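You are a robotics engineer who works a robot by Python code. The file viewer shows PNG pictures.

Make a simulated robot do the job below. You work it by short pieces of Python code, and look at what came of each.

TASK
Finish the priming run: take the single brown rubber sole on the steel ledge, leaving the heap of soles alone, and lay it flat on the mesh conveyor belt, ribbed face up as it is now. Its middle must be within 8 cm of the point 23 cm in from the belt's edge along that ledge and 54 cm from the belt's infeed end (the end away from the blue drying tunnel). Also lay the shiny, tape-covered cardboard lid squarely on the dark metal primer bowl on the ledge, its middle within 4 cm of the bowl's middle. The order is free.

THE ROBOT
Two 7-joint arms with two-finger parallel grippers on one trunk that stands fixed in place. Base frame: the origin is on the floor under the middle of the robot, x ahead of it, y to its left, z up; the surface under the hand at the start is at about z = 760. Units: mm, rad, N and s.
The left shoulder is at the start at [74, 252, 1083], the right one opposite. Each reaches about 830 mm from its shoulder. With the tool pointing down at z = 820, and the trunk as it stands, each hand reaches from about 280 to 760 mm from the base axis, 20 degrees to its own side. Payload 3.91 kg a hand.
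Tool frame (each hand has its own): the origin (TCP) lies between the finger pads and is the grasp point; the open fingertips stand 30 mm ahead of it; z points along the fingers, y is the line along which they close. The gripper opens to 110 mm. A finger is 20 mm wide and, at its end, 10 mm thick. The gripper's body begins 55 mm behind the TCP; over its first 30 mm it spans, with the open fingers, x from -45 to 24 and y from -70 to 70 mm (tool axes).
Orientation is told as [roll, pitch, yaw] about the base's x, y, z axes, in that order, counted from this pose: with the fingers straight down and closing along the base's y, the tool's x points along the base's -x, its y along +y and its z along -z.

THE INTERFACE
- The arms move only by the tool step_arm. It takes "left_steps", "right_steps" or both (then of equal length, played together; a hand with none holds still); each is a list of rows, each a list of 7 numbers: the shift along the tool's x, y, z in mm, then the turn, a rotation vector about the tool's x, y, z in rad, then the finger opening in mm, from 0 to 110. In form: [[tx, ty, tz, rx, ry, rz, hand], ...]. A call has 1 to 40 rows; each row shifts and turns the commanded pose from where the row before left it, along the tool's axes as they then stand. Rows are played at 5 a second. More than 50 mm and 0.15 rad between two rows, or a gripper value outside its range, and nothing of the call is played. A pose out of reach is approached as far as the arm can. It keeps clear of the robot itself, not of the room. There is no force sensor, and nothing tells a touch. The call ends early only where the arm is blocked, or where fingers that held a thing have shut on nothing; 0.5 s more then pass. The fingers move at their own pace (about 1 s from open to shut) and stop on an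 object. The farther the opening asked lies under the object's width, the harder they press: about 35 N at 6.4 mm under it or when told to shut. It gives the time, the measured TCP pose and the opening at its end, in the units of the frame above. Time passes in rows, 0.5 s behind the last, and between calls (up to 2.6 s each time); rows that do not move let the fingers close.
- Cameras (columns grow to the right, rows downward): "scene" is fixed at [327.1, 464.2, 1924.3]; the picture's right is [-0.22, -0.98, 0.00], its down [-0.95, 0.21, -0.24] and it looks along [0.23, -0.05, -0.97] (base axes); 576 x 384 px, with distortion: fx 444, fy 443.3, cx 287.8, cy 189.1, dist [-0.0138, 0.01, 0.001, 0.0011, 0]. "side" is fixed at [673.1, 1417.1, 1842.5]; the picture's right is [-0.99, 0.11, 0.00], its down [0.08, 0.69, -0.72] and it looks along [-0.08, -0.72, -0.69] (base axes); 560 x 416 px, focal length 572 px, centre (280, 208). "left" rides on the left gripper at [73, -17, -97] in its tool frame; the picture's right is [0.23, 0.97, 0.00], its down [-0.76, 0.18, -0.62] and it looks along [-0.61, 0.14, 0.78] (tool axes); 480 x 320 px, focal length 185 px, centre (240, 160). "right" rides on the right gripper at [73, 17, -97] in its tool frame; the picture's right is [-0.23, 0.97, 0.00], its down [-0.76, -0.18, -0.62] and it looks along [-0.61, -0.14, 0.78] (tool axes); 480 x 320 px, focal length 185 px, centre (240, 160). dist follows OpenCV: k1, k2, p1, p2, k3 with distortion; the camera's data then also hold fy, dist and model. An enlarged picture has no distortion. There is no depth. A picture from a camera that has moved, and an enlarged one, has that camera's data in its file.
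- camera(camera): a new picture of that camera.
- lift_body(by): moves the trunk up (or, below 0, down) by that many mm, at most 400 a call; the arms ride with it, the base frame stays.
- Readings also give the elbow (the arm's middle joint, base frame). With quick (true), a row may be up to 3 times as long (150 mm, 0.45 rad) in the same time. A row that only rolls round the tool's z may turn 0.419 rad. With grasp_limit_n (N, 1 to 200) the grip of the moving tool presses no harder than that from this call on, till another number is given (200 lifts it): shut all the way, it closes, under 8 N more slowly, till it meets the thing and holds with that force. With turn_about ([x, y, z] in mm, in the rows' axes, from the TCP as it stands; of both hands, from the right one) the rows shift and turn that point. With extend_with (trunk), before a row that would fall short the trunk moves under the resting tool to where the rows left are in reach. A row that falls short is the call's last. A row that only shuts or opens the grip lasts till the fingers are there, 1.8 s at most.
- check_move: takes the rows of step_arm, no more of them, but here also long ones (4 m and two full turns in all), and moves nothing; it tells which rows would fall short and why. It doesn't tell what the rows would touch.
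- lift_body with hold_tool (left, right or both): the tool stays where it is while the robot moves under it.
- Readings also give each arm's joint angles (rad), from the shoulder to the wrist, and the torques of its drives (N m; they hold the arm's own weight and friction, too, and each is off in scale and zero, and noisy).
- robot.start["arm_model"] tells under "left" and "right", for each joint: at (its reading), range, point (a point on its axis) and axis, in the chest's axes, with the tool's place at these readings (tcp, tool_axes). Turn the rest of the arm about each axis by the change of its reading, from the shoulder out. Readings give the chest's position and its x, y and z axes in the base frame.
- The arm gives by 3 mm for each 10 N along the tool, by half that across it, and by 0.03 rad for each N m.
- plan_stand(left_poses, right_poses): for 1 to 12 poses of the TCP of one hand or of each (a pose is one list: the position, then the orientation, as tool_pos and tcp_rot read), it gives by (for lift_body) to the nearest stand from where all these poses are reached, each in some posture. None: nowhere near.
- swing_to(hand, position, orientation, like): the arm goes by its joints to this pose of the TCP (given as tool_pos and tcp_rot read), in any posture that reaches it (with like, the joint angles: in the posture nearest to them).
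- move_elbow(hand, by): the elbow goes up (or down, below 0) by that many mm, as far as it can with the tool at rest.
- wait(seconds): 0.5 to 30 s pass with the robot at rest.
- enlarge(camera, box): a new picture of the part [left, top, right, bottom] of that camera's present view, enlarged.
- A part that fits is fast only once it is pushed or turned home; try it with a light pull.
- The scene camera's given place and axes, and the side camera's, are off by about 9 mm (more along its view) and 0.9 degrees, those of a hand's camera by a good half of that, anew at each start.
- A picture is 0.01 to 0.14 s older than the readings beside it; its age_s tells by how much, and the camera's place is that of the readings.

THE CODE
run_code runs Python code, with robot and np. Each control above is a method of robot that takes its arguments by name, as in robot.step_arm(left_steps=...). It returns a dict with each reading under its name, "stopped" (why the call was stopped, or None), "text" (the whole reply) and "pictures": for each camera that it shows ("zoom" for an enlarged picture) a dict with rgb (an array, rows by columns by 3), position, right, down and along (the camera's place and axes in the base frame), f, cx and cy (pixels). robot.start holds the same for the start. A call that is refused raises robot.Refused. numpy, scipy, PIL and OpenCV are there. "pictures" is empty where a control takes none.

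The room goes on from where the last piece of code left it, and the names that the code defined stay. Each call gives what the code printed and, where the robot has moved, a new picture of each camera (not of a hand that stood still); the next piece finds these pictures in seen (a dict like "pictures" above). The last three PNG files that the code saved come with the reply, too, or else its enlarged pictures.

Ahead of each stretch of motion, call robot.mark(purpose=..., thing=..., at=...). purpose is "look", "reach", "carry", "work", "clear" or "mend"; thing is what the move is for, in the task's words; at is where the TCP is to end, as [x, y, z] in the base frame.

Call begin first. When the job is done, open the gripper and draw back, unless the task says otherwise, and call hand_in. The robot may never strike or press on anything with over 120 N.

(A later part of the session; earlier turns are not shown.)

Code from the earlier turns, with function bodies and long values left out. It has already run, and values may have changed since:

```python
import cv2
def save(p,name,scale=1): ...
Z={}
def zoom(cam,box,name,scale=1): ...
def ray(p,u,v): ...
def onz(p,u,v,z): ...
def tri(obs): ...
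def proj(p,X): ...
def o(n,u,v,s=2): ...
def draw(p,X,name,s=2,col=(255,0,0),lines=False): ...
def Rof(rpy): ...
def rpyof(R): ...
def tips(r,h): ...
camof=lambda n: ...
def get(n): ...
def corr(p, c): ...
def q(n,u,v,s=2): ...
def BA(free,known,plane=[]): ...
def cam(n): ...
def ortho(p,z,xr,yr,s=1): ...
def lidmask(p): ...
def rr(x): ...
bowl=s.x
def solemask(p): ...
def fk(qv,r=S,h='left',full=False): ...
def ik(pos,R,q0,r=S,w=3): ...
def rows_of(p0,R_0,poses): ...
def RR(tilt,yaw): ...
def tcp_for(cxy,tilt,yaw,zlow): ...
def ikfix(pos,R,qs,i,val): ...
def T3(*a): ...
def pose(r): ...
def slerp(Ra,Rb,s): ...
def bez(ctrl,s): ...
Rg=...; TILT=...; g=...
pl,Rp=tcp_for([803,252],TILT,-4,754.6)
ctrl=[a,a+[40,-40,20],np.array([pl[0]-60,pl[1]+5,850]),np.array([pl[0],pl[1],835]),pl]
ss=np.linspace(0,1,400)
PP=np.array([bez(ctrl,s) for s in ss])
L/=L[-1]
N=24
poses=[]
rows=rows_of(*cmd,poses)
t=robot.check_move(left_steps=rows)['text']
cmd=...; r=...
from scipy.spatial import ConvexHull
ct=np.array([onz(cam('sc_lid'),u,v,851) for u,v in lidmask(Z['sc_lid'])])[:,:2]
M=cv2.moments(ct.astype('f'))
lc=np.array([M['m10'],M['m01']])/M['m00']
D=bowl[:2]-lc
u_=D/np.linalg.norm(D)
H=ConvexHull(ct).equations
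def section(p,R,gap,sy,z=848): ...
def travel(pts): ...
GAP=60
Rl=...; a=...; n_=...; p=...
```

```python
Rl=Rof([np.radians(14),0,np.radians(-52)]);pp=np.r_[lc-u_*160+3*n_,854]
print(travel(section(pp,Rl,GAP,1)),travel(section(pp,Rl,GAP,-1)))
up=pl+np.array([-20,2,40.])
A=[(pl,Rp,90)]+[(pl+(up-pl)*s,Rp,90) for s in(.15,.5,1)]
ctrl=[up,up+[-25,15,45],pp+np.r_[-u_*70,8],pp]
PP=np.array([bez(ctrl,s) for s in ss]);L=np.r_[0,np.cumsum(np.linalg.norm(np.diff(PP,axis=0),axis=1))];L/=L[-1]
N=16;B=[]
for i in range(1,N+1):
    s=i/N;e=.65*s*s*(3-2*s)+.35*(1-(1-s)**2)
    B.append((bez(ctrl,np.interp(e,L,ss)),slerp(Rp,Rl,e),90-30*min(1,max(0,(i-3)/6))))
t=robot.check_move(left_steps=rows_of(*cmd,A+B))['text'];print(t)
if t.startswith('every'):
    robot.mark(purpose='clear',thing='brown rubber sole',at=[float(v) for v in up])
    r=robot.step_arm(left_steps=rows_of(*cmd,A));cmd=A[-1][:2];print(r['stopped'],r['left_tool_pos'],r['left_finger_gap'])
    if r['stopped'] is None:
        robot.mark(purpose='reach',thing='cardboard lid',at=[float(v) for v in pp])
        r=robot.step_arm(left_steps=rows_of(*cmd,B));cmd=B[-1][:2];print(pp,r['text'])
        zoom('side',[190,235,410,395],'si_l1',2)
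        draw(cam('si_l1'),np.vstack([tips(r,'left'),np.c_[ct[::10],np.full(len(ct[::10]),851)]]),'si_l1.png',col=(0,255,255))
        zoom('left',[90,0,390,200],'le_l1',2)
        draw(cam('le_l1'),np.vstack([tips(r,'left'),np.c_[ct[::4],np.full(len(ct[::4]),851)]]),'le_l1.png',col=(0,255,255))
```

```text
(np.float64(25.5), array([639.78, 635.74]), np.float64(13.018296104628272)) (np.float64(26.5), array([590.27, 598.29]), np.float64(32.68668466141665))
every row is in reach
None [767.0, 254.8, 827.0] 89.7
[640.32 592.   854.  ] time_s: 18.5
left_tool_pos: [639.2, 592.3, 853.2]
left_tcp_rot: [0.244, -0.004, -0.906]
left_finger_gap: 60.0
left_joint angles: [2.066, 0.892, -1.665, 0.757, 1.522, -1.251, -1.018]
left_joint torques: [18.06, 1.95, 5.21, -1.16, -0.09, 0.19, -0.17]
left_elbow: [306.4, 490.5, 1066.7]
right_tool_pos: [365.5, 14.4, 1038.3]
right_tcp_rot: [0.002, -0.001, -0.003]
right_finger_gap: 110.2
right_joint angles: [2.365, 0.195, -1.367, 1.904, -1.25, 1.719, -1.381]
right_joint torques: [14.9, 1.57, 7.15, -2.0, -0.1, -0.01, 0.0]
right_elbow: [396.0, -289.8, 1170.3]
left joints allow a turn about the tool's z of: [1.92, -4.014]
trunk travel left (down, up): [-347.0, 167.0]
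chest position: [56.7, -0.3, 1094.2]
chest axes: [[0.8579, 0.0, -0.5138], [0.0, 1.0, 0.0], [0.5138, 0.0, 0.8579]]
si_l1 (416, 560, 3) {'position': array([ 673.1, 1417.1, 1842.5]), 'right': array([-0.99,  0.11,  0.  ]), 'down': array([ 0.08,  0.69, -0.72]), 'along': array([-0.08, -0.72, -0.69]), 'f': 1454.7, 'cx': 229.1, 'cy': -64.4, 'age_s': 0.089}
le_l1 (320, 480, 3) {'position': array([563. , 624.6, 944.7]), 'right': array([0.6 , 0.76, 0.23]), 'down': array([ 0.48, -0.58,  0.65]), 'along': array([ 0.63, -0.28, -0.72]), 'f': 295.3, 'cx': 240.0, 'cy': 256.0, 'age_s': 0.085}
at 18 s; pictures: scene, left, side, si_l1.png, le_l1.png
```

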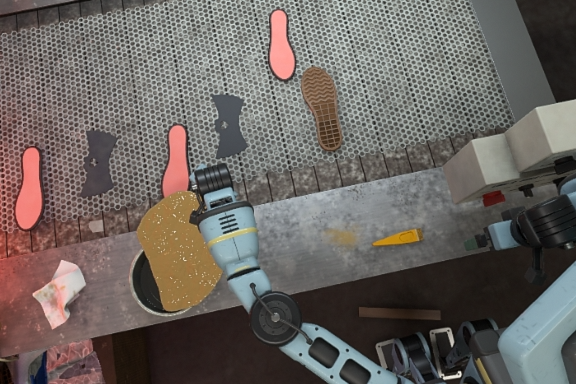

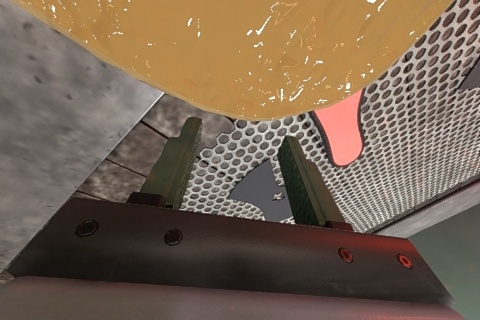

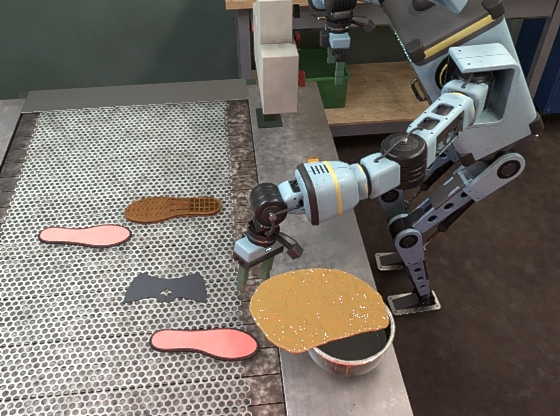

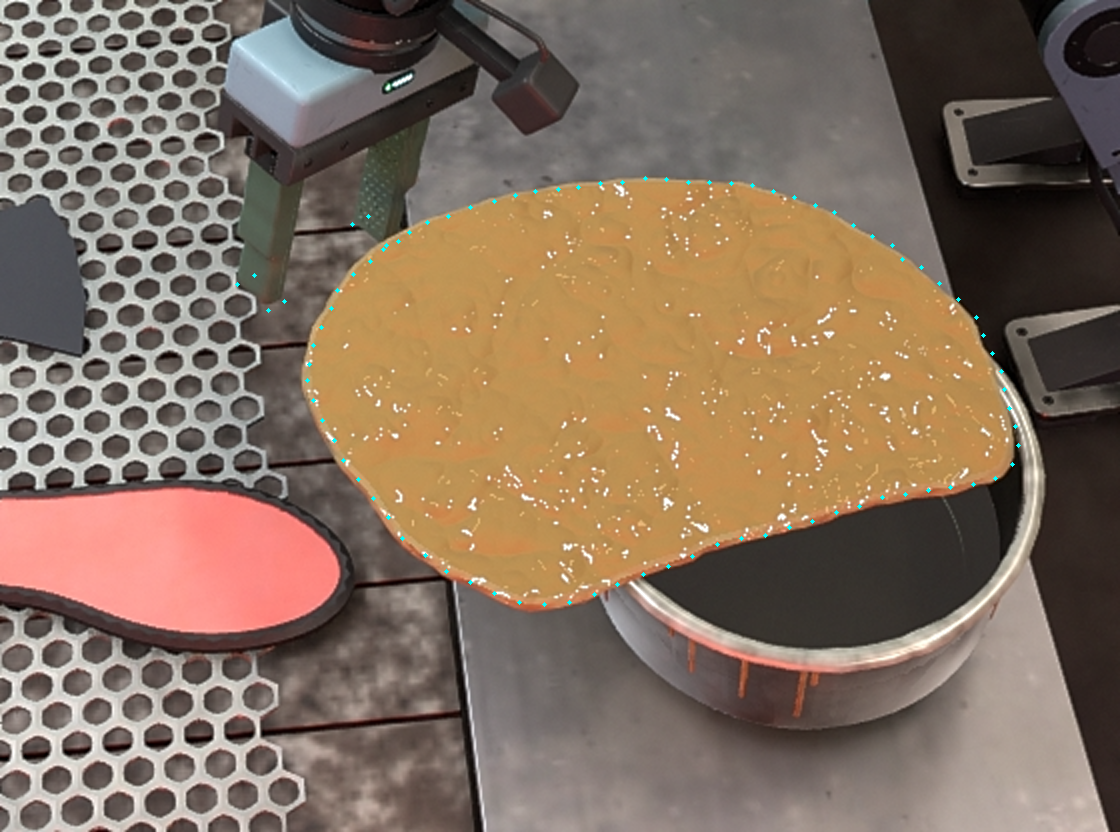

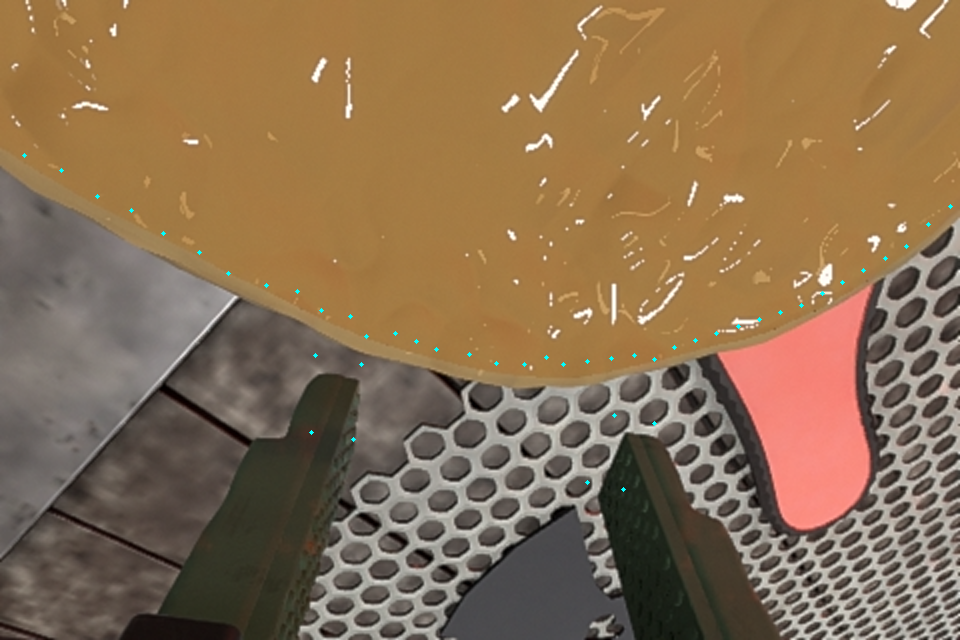

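```python
U=np.r_[u_,0]
robot.mark(purpose='work',thing='cardboard lid',at=[float(v) for v in pp+U*101])
A=[(pp+U*d,Rl,60) for d in (5,13,20,26,32,38,44,50,56,60)]
r=robot.step_arm(left_steps=rows_of(*cmd,A));cmd=A[-1][:2];print(cmd[0],r['text'])
th=np.linspace(0,2*np.pi,60)
rimc=np.c_[bowl[0]+bowl[3]*np.cos(th),bowl[1]+bowl[3]*np.sin(th),np.full(60,bowl[2])]
zoom('side',[230,245,430,395],'si_l2',2);zoom('scene',[110,180,260,330],'sc_l2',2)
for n in('si_l2','sc_l2'):
    draw(cam(n),np.vstack([rimc,np.c_[ct[::10]+u_*35,np.full(len(ct[::10]),851)]]),n+'.png',col=(0,255,255))
```

```text
[593.43 629.42 854.  ] time_s: 20.8
left_tool_pos: [592.5, 629.0, 854.6]
left_tcp_rot: [0.243, -0.006, -0.906]
left_finger_gap: 60.0
left_joint angles: [2.091, 1.073, -1.705, 0.939, 1.529, -1.232, -1.016]
left_joint torques: [15.8, 1.96, 6.29, -1.53, -0.13, 0.09, -0.13]
left_elbow: [259.5, 528.4, 1073.8]
right_tool_pos: [365.6, 14.3, 1038.3]
right_tcp_rot: [0.002, 0.001, -0.003]
right_finger_gap: 110.2
right_joint angles: [2.365, 0.195, -1.367, 1.904, -1.25, 1.719, -1.381]
right_joint torques: [14.79, 2.22, 7.18, -1.79, -0.08, 0.11, 0.02]
right_elbow: [396.0, -289.8, 1170.3]
left joints allow a turn about the tool's z of: [1.92, -4.014]
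trunk travel left (down, up): [-347.0, 167.0]
chest position: [56.9, -0.4, 1094.1]
chest axes: [[0.8578, 0.0, -0.514], [0.0, 1.0, 0.0], [0.514, 0.0, 0.8578]]
si_l2 (416, 560, 3) {'position': array([ 673.1, 1417.1, 1842.5]), 'right': array([-0.99,  0.11,  0.  ]), 'down': array([ 0.08,  0.69, -0.72]), 'along': array([-0.08, -0.72, -0.69]), 'f': 1584.9, 'cx': 141.3, 'cy': -102.6, 'age_s': 0.101}
sc_l2 (384, 576, 3) {'position': array([ 327.1,  464.2, 1924.3]), 'right': array([-0.22, -0.98,  0.  ]), 'down': array([-0.95,  0.21, -0.24]), 'along': array([ 0.23, -0.05, -0.97]), 'f': 1131.2, 'cx': 550.7, 'cy': 23.4, 'age_s': 0.092}
at 21 s; pictures: scene, left, side, si_l2.png, sc_l2.png
```

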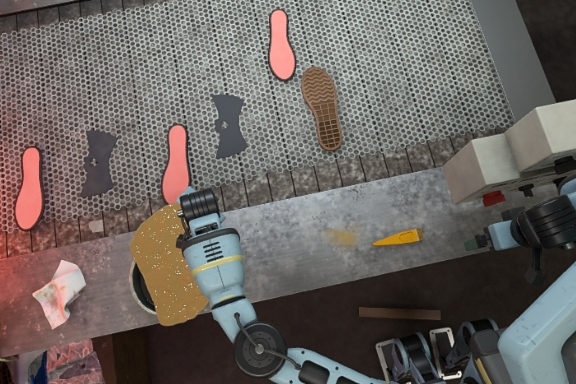

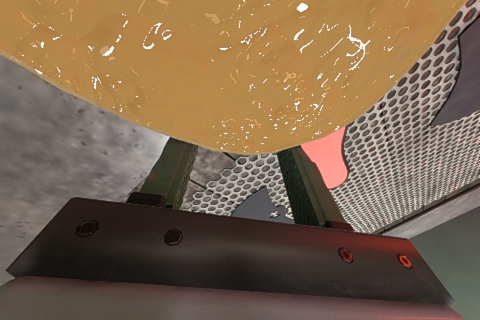

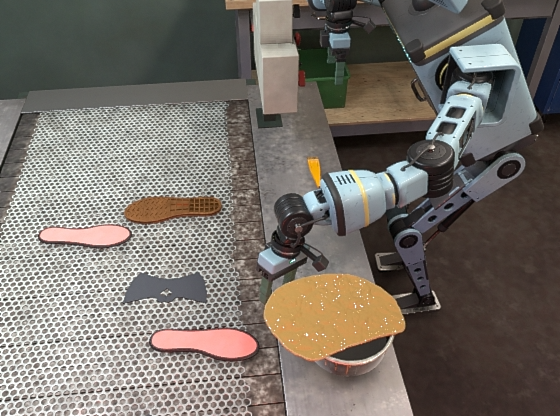

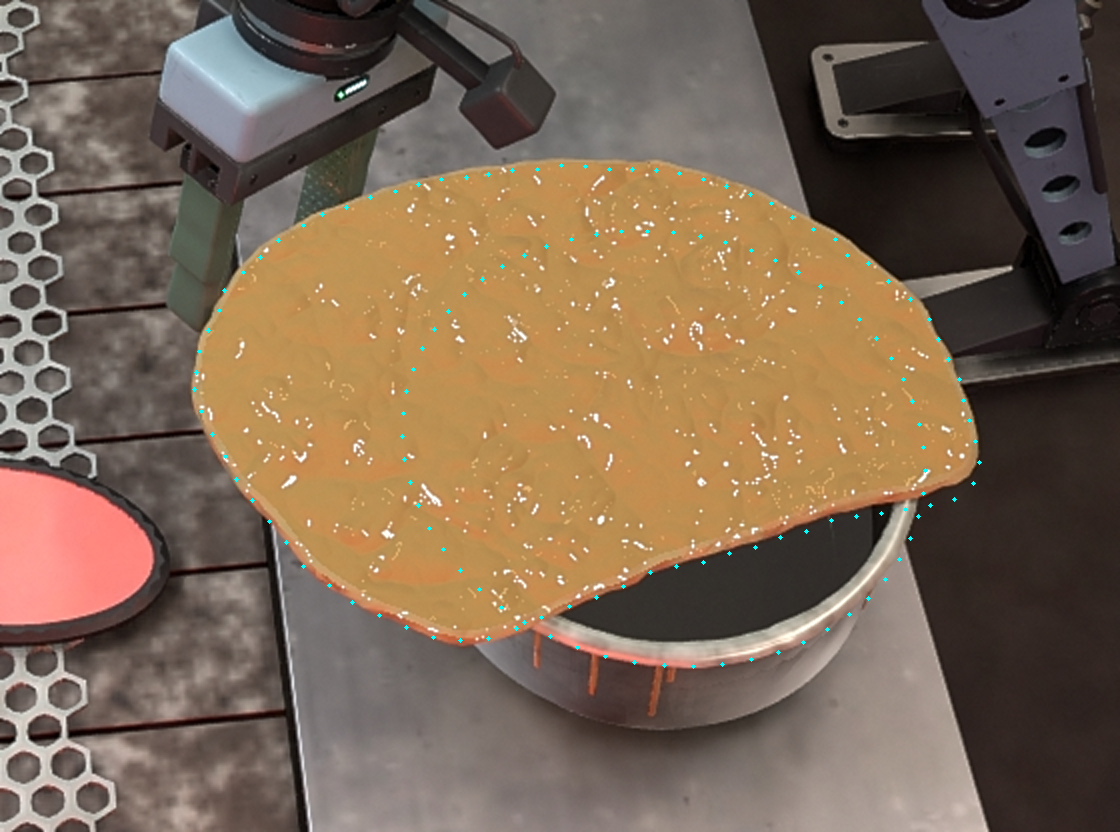

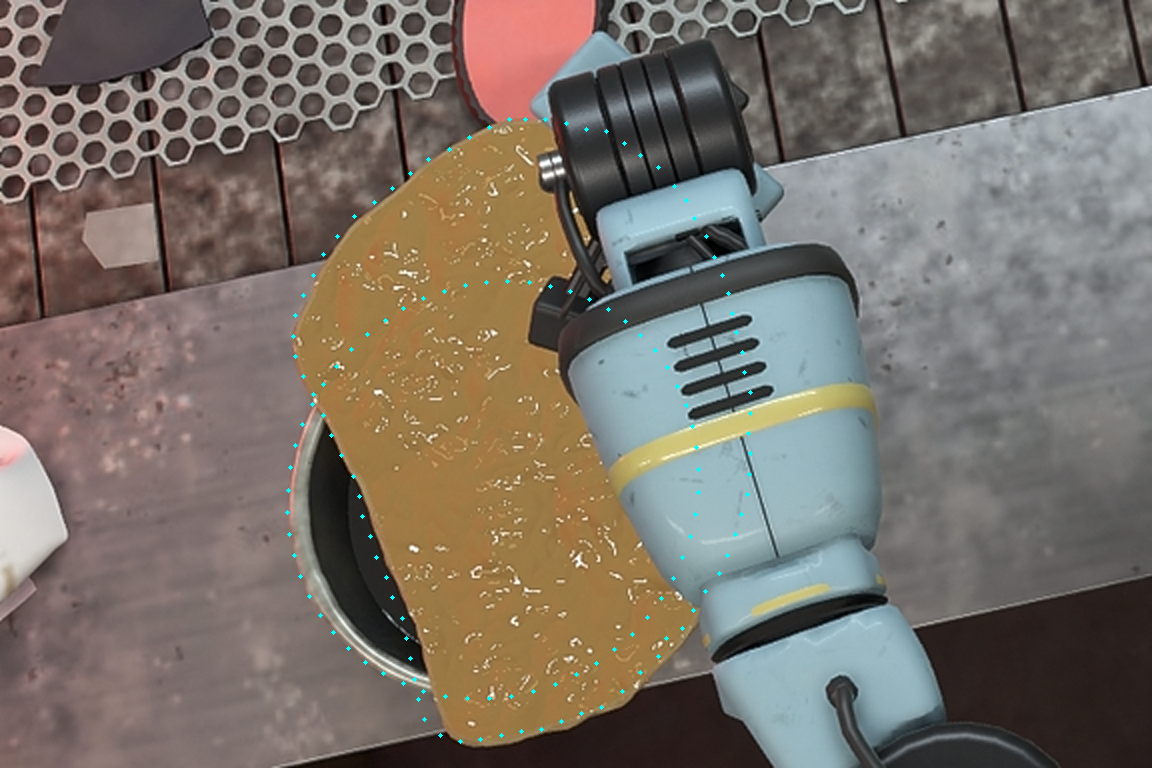

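```python
end=pp+U*101+[0,5,0];a=cmd[0]
robot.mark(purpose='work',thing='cardboard lid',at=[float(v) for v in end])
A=[(a+(end-a)*s,Rl,60) for s in (.08,.22,.38,.54,.70,.84,.95,1)]
r=robot.step_arm(left_steps=rows_of(*cmd,A));cmd=A[-1][:2];print(cmd[0],r['stopped'],r['left_tool_pos'])
zoom('side',[230,245,430,395],'si_l3',2);zoom('scene',[100,190,250,345],'sc_l3',2)
for n in('si_l3','sc_l3'):
    draw(cam(n),np.vstack([rimc,np.c_[ct[::10]+D,np.full(len(ct[::10]),851)]]),n+'.png',col=(0,255,255))
c3=np.array([onz(cam('si_l3'),u,v,850) for u,v in lidmask(Z['si_l3'])])[:,:2];M=cv2.moments(c3.astype('f'));print(M['m10']/M['m00'],M['m01']/M['m00'],bowl)
```

```text
[561.38 659.99 854.  ] None [561.3, 659.6, 853.1]
si_l3 (416, 560, 3) {'position': array([ 673.1, 1417.1, 1842.5]), 'right': array([-0.99,  0.11,  0.  ]), 'down': array([ 0.08,  0.69, -0.72]), 'along': array([-0.08, -0.72, -0.69]), 'f': 1584.9, 'cx': 141.3, 'cy': -102.6, 'age_s': 0.097}
sc_l3 (384, 576, 3) {'position': array([ 327.1,  464.2, 1924.3]), 'right': array([-0.22, -0.98,  0.  ]), 'down': array([-0.95,  0.21, -0.24]), 'along': array([ 0.23, -0.05, -0.97]), 'f': 1094.6, 'cx': 567.0, 'cy': -2.1, 'age_s': 0.088}
454.147775752057 736.0229567372309 [454.08 736.78 843.62  97.8 ]
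at 23 s; pictures: scene, left, side, si_l3.png, sc_l3.png
```

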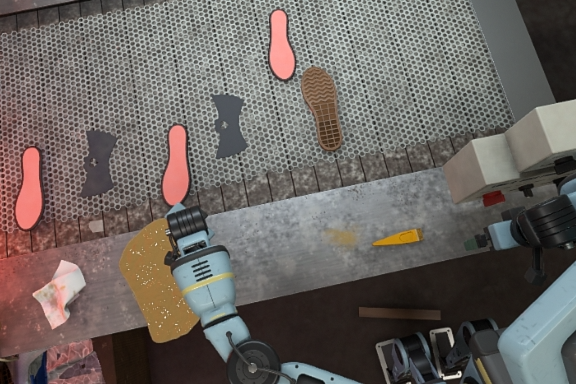

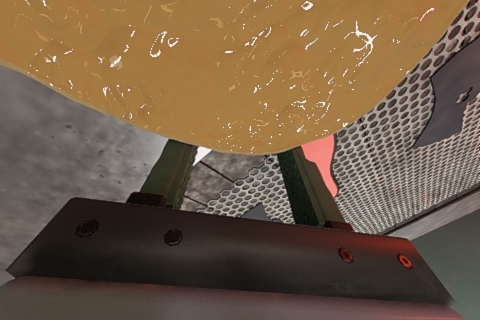

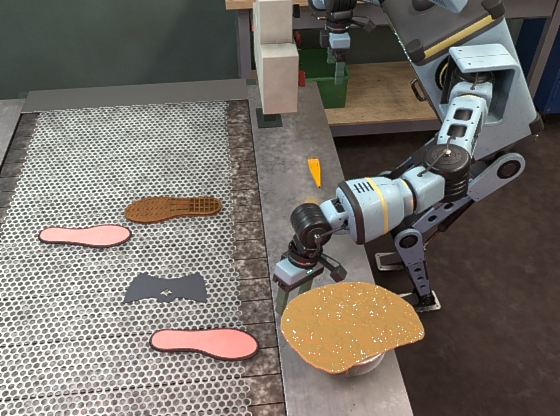

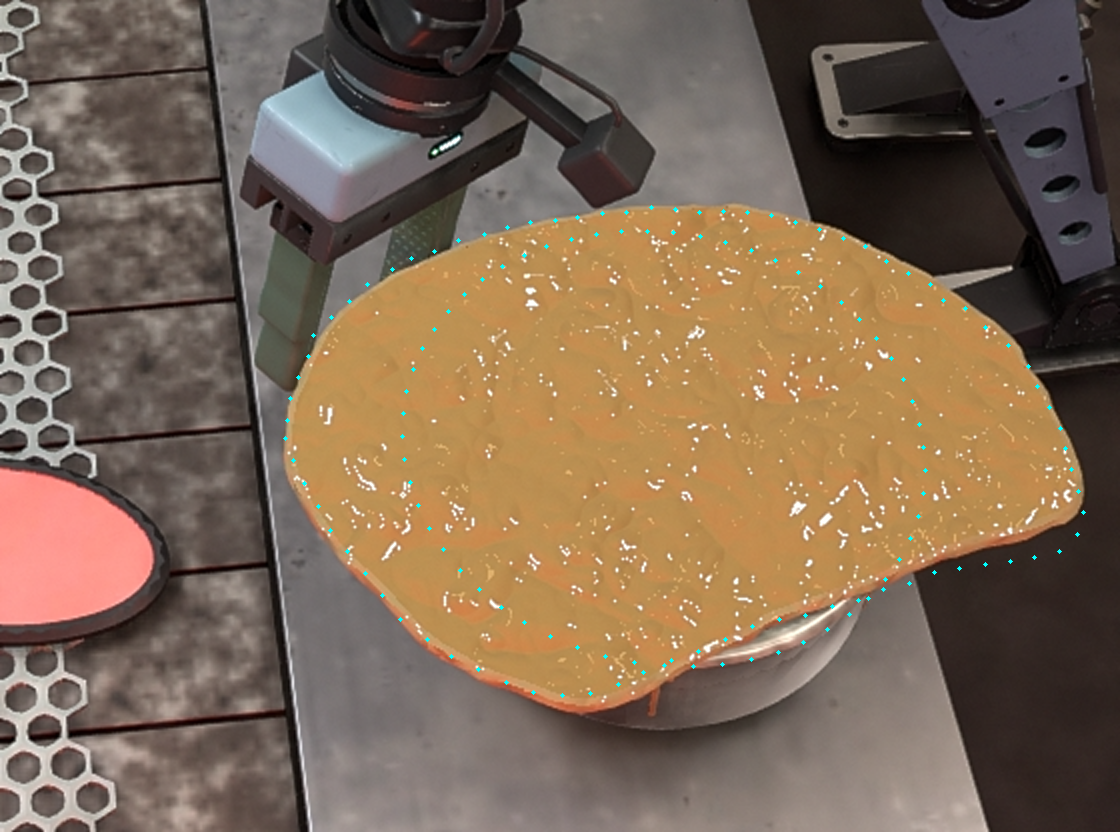

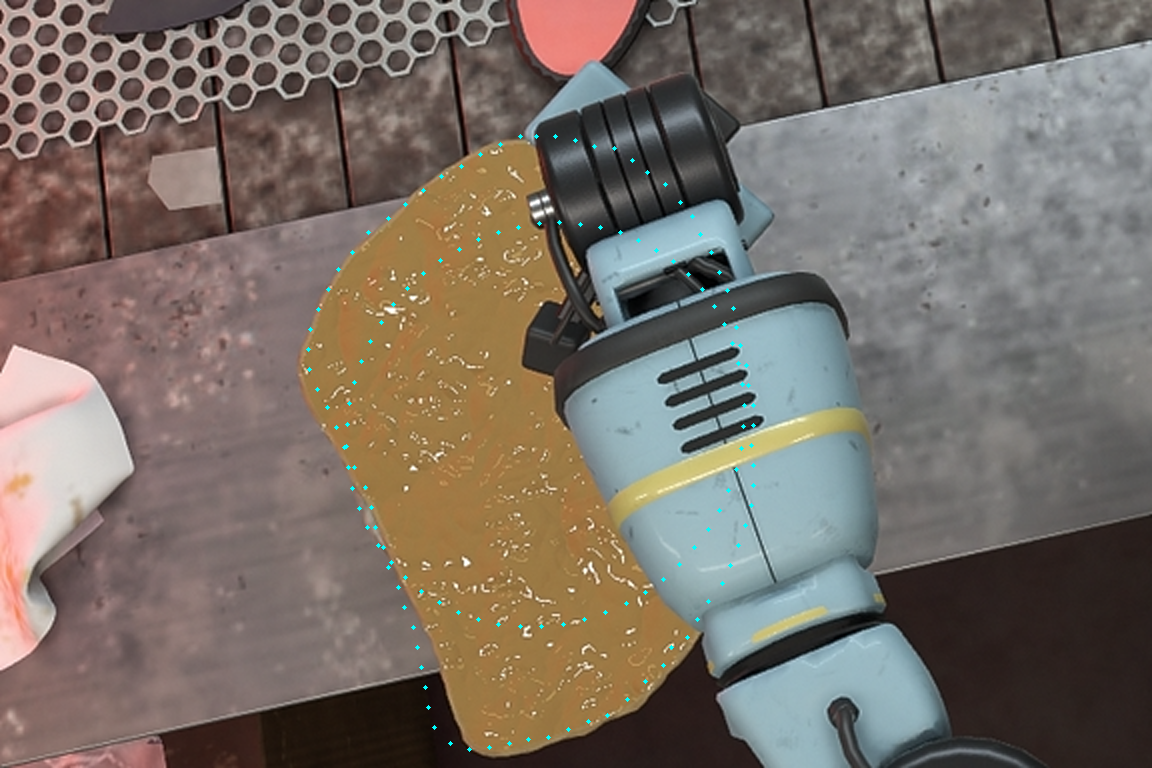

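```python
a=cmd[0];fin=np.array([510,490,1000.]);Rf=Rof([np.radians(8),0,np.radians(-40)])
ctrl=[a,a+[35,-50,0],np.array([565,550,940.]),fin]
PP=np.array([bez(ctrl,s) for s in ss]);L=np.r_[0,np.cumsum(np.linalg.norm(np.diff(PP,axis=0),axis=1))];L/=L[-1]
N=13;B=[]
for i in range(1,N+1):
    s=i/N;e=s*s*(3-2*s)
    B.append((bez(ctrl,np.interp(e,L,ss)),slerp(Rl,Rf,max(0,(e-.2)/.8)),60+50*min(1,max(0,(i-4)/6))))
t=robot.check_move(left_steps=rows_of(*cmd,B))['text'];print(t)
if t.startswith('every'):
    robot.mark(purpose='clear',thing='cardboard lid',at=[float(v) for v in fin])
    r=robot.step_arm(left_steps=rows_of(*cmd,B));cmd=B[-1][:2];print(r['stopped'],r['left_tool_pos'],r['left_finger_gap'])
    zoom('side',[230,245,430,395],'si_l4',2);zoom('scene',[100,195,250,350],'sc_l4',2);zoom('side',[100,160,240,260],'si_s4',2)
    for n in('si_l4','sc_l4'):
        c3=np.array([onz(cam(n),u,v,850) for u,v in lidmask(Z[n])])[:,:2];M=cv2.moments(c3.astype('f'));print(n,M['m10']/M['m00'],M['m01']/M['m00'],cv2.minAreaRect(c3.astype('f')),bowl)
    c3=np.array([onz(cam('si_s4'),u,v,761) for u,v in solemask(Z['si_s4'])])[:,:2];M=cv2.moments(c3.astype('f'));print('sole',M['m10']/M['m00'],M['m01']/M['m00'],cv2.minAreaRect(c3.astype('f')))
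    print('belt corner',onz(cam('si_end'),491/2,279/2,752),onz(cam('sc_end'),886/2,470/2,758))
```

```text
every row is in reach
None [509.9, 488.6, 1000.1] 109.7
si_l4 (416, 560, 3) {'position': array([ 673.1, 1417.1, 1842.5]), 'right': array([-0.99,  0.11,  0.  ]), 'down': array([ 0.08,  0.69, -0.72]), 'along': array([-0.08, -0.72, -0.69]), 'f': 1584.9, 'cx': 141.3, 'cy': -102.6, 'age_s': 0.091}
sc_l4 (384, 576, 3) {'position': array([ 327.1,  464.2, 1924.3]), 'right': array([-0.22, -0.98,  0.  ]), 'down': array([-0.95,  0.21, -0.24]), 'along': array([ 0.23, -0.05, -0.97]), 'f': 1094.6, 'cx': 567.0, 'cy': -14.6, 'age_s': 0.116}
si_s4 (416, 560, 3) {'position': array([ 673.1, 1417.1, 1842.5]), 'right': array([-0.99,  0.11,  0.  ]), 'down': array([ 0.08,  0.69, -0.72]), 'along': array([-0.08, -0.72, -0.69]), 'f': 2285.9, 'cx': 720.0, 'cy': 200.0, 'age_s': 0.091}
si_l4 453.841638434844 736.4183525265202 ((453.44976806640625, 731.15283203125), (280.9842834472656, 202.8145751953125), 17.149595260620117) [454.08 736.78 843.62  97.8 ]
sc_l4 452.2888254710318 737.2387135862846 ((451.9367370605469, 731.4415893554688), (281.6279602050781, 202.93324279785156), 17.72618293762207) [454.08 736.78 843.62  97.8 ]
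sole 846.2283547129192 256.65176617901767 ((840.500732421875, 254.22311401367188), (264.8533935546875, 109.93944549560547), 2.014105796813965)
belt corner [ 602.6  -271.91  752.  ] [ 685.59 -270.64  758.  ]
at 26 s; pictures: scene, left, side, si_l4.png, sc_l4.png, si_s4.png
```

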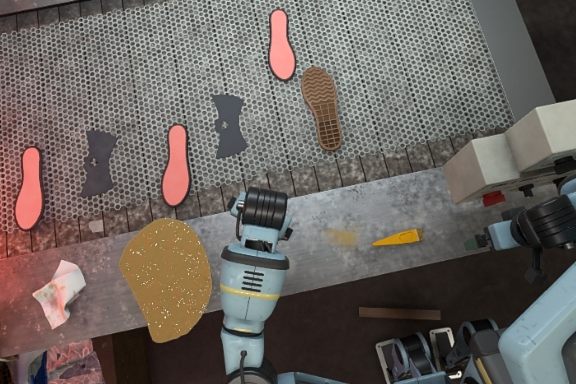

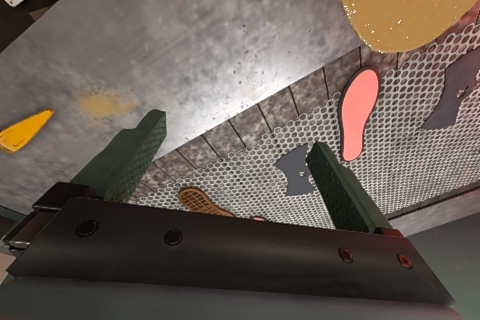

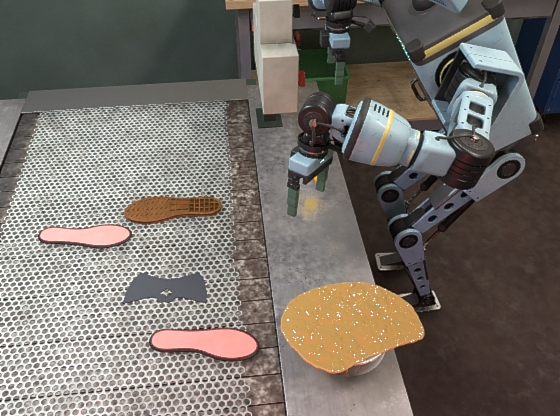

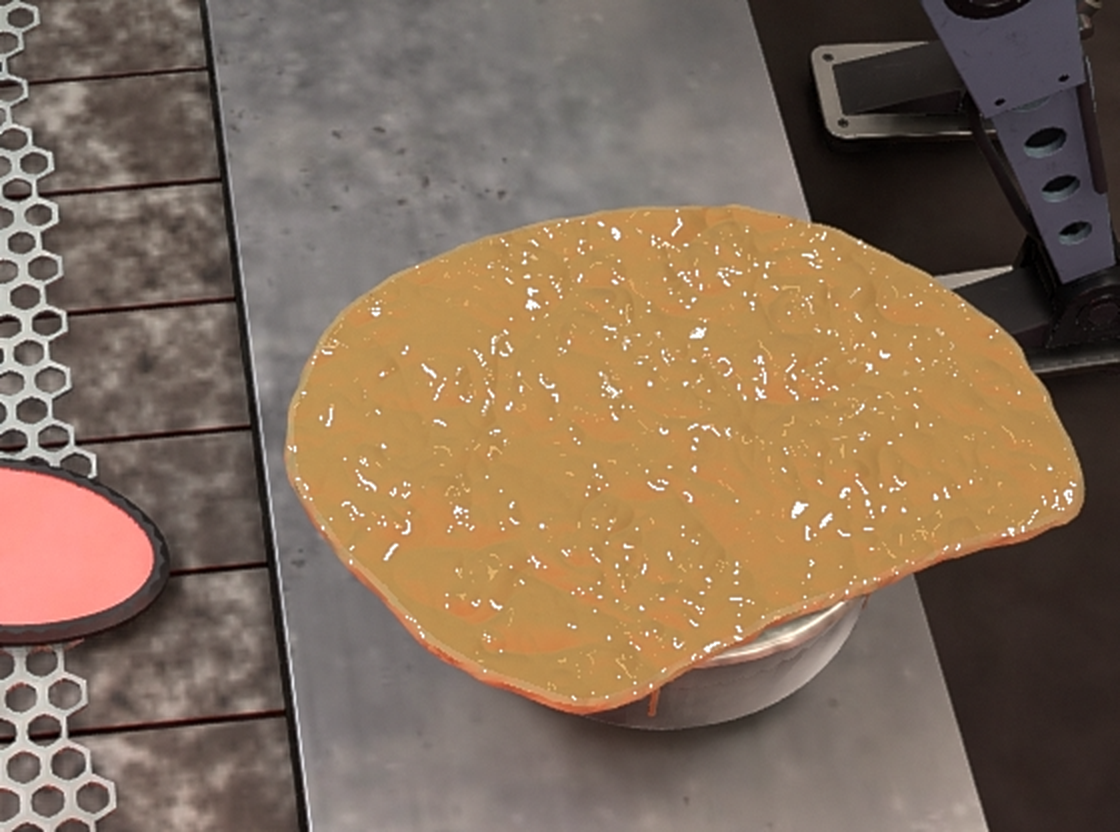

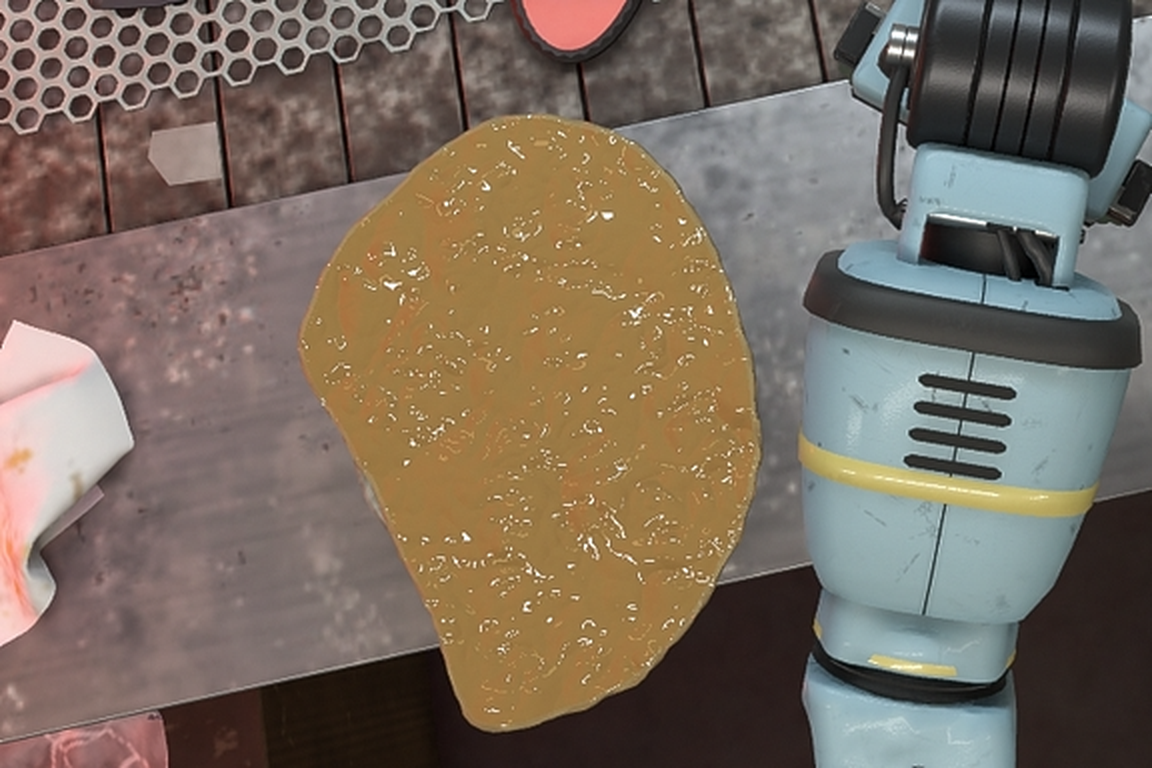

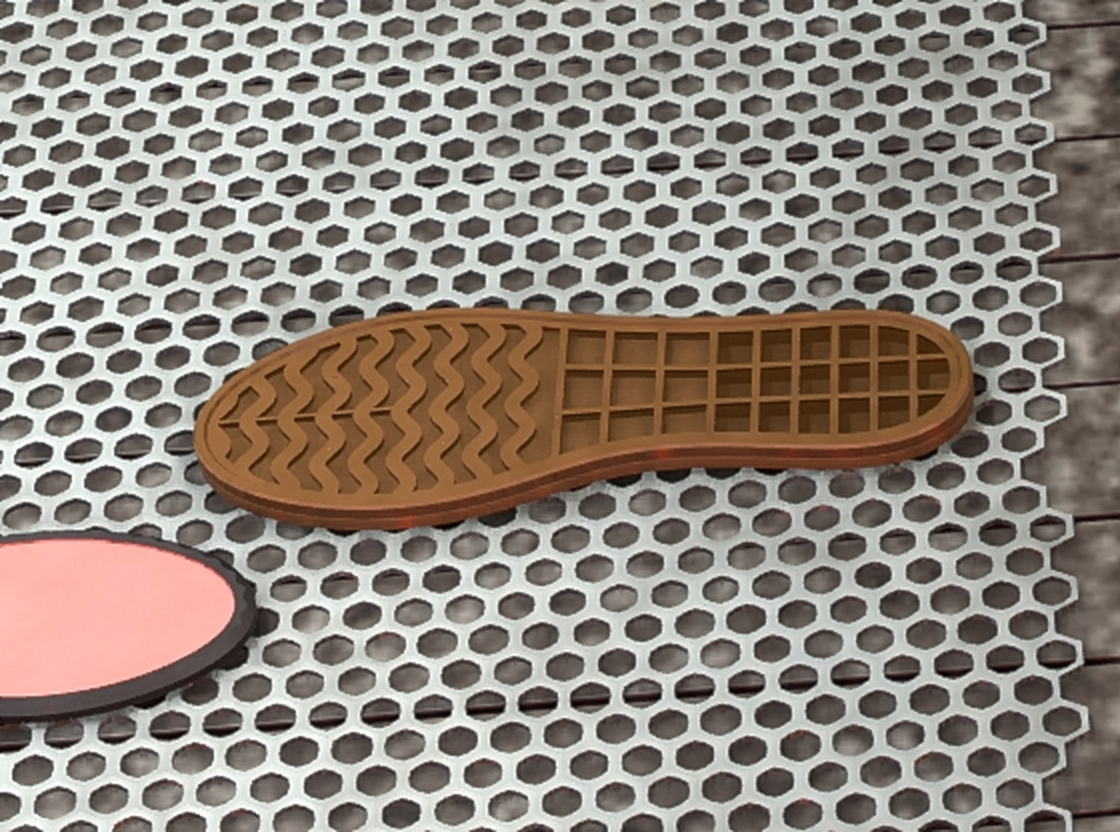

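Request:
hand_in()

```text
Handed in.
```

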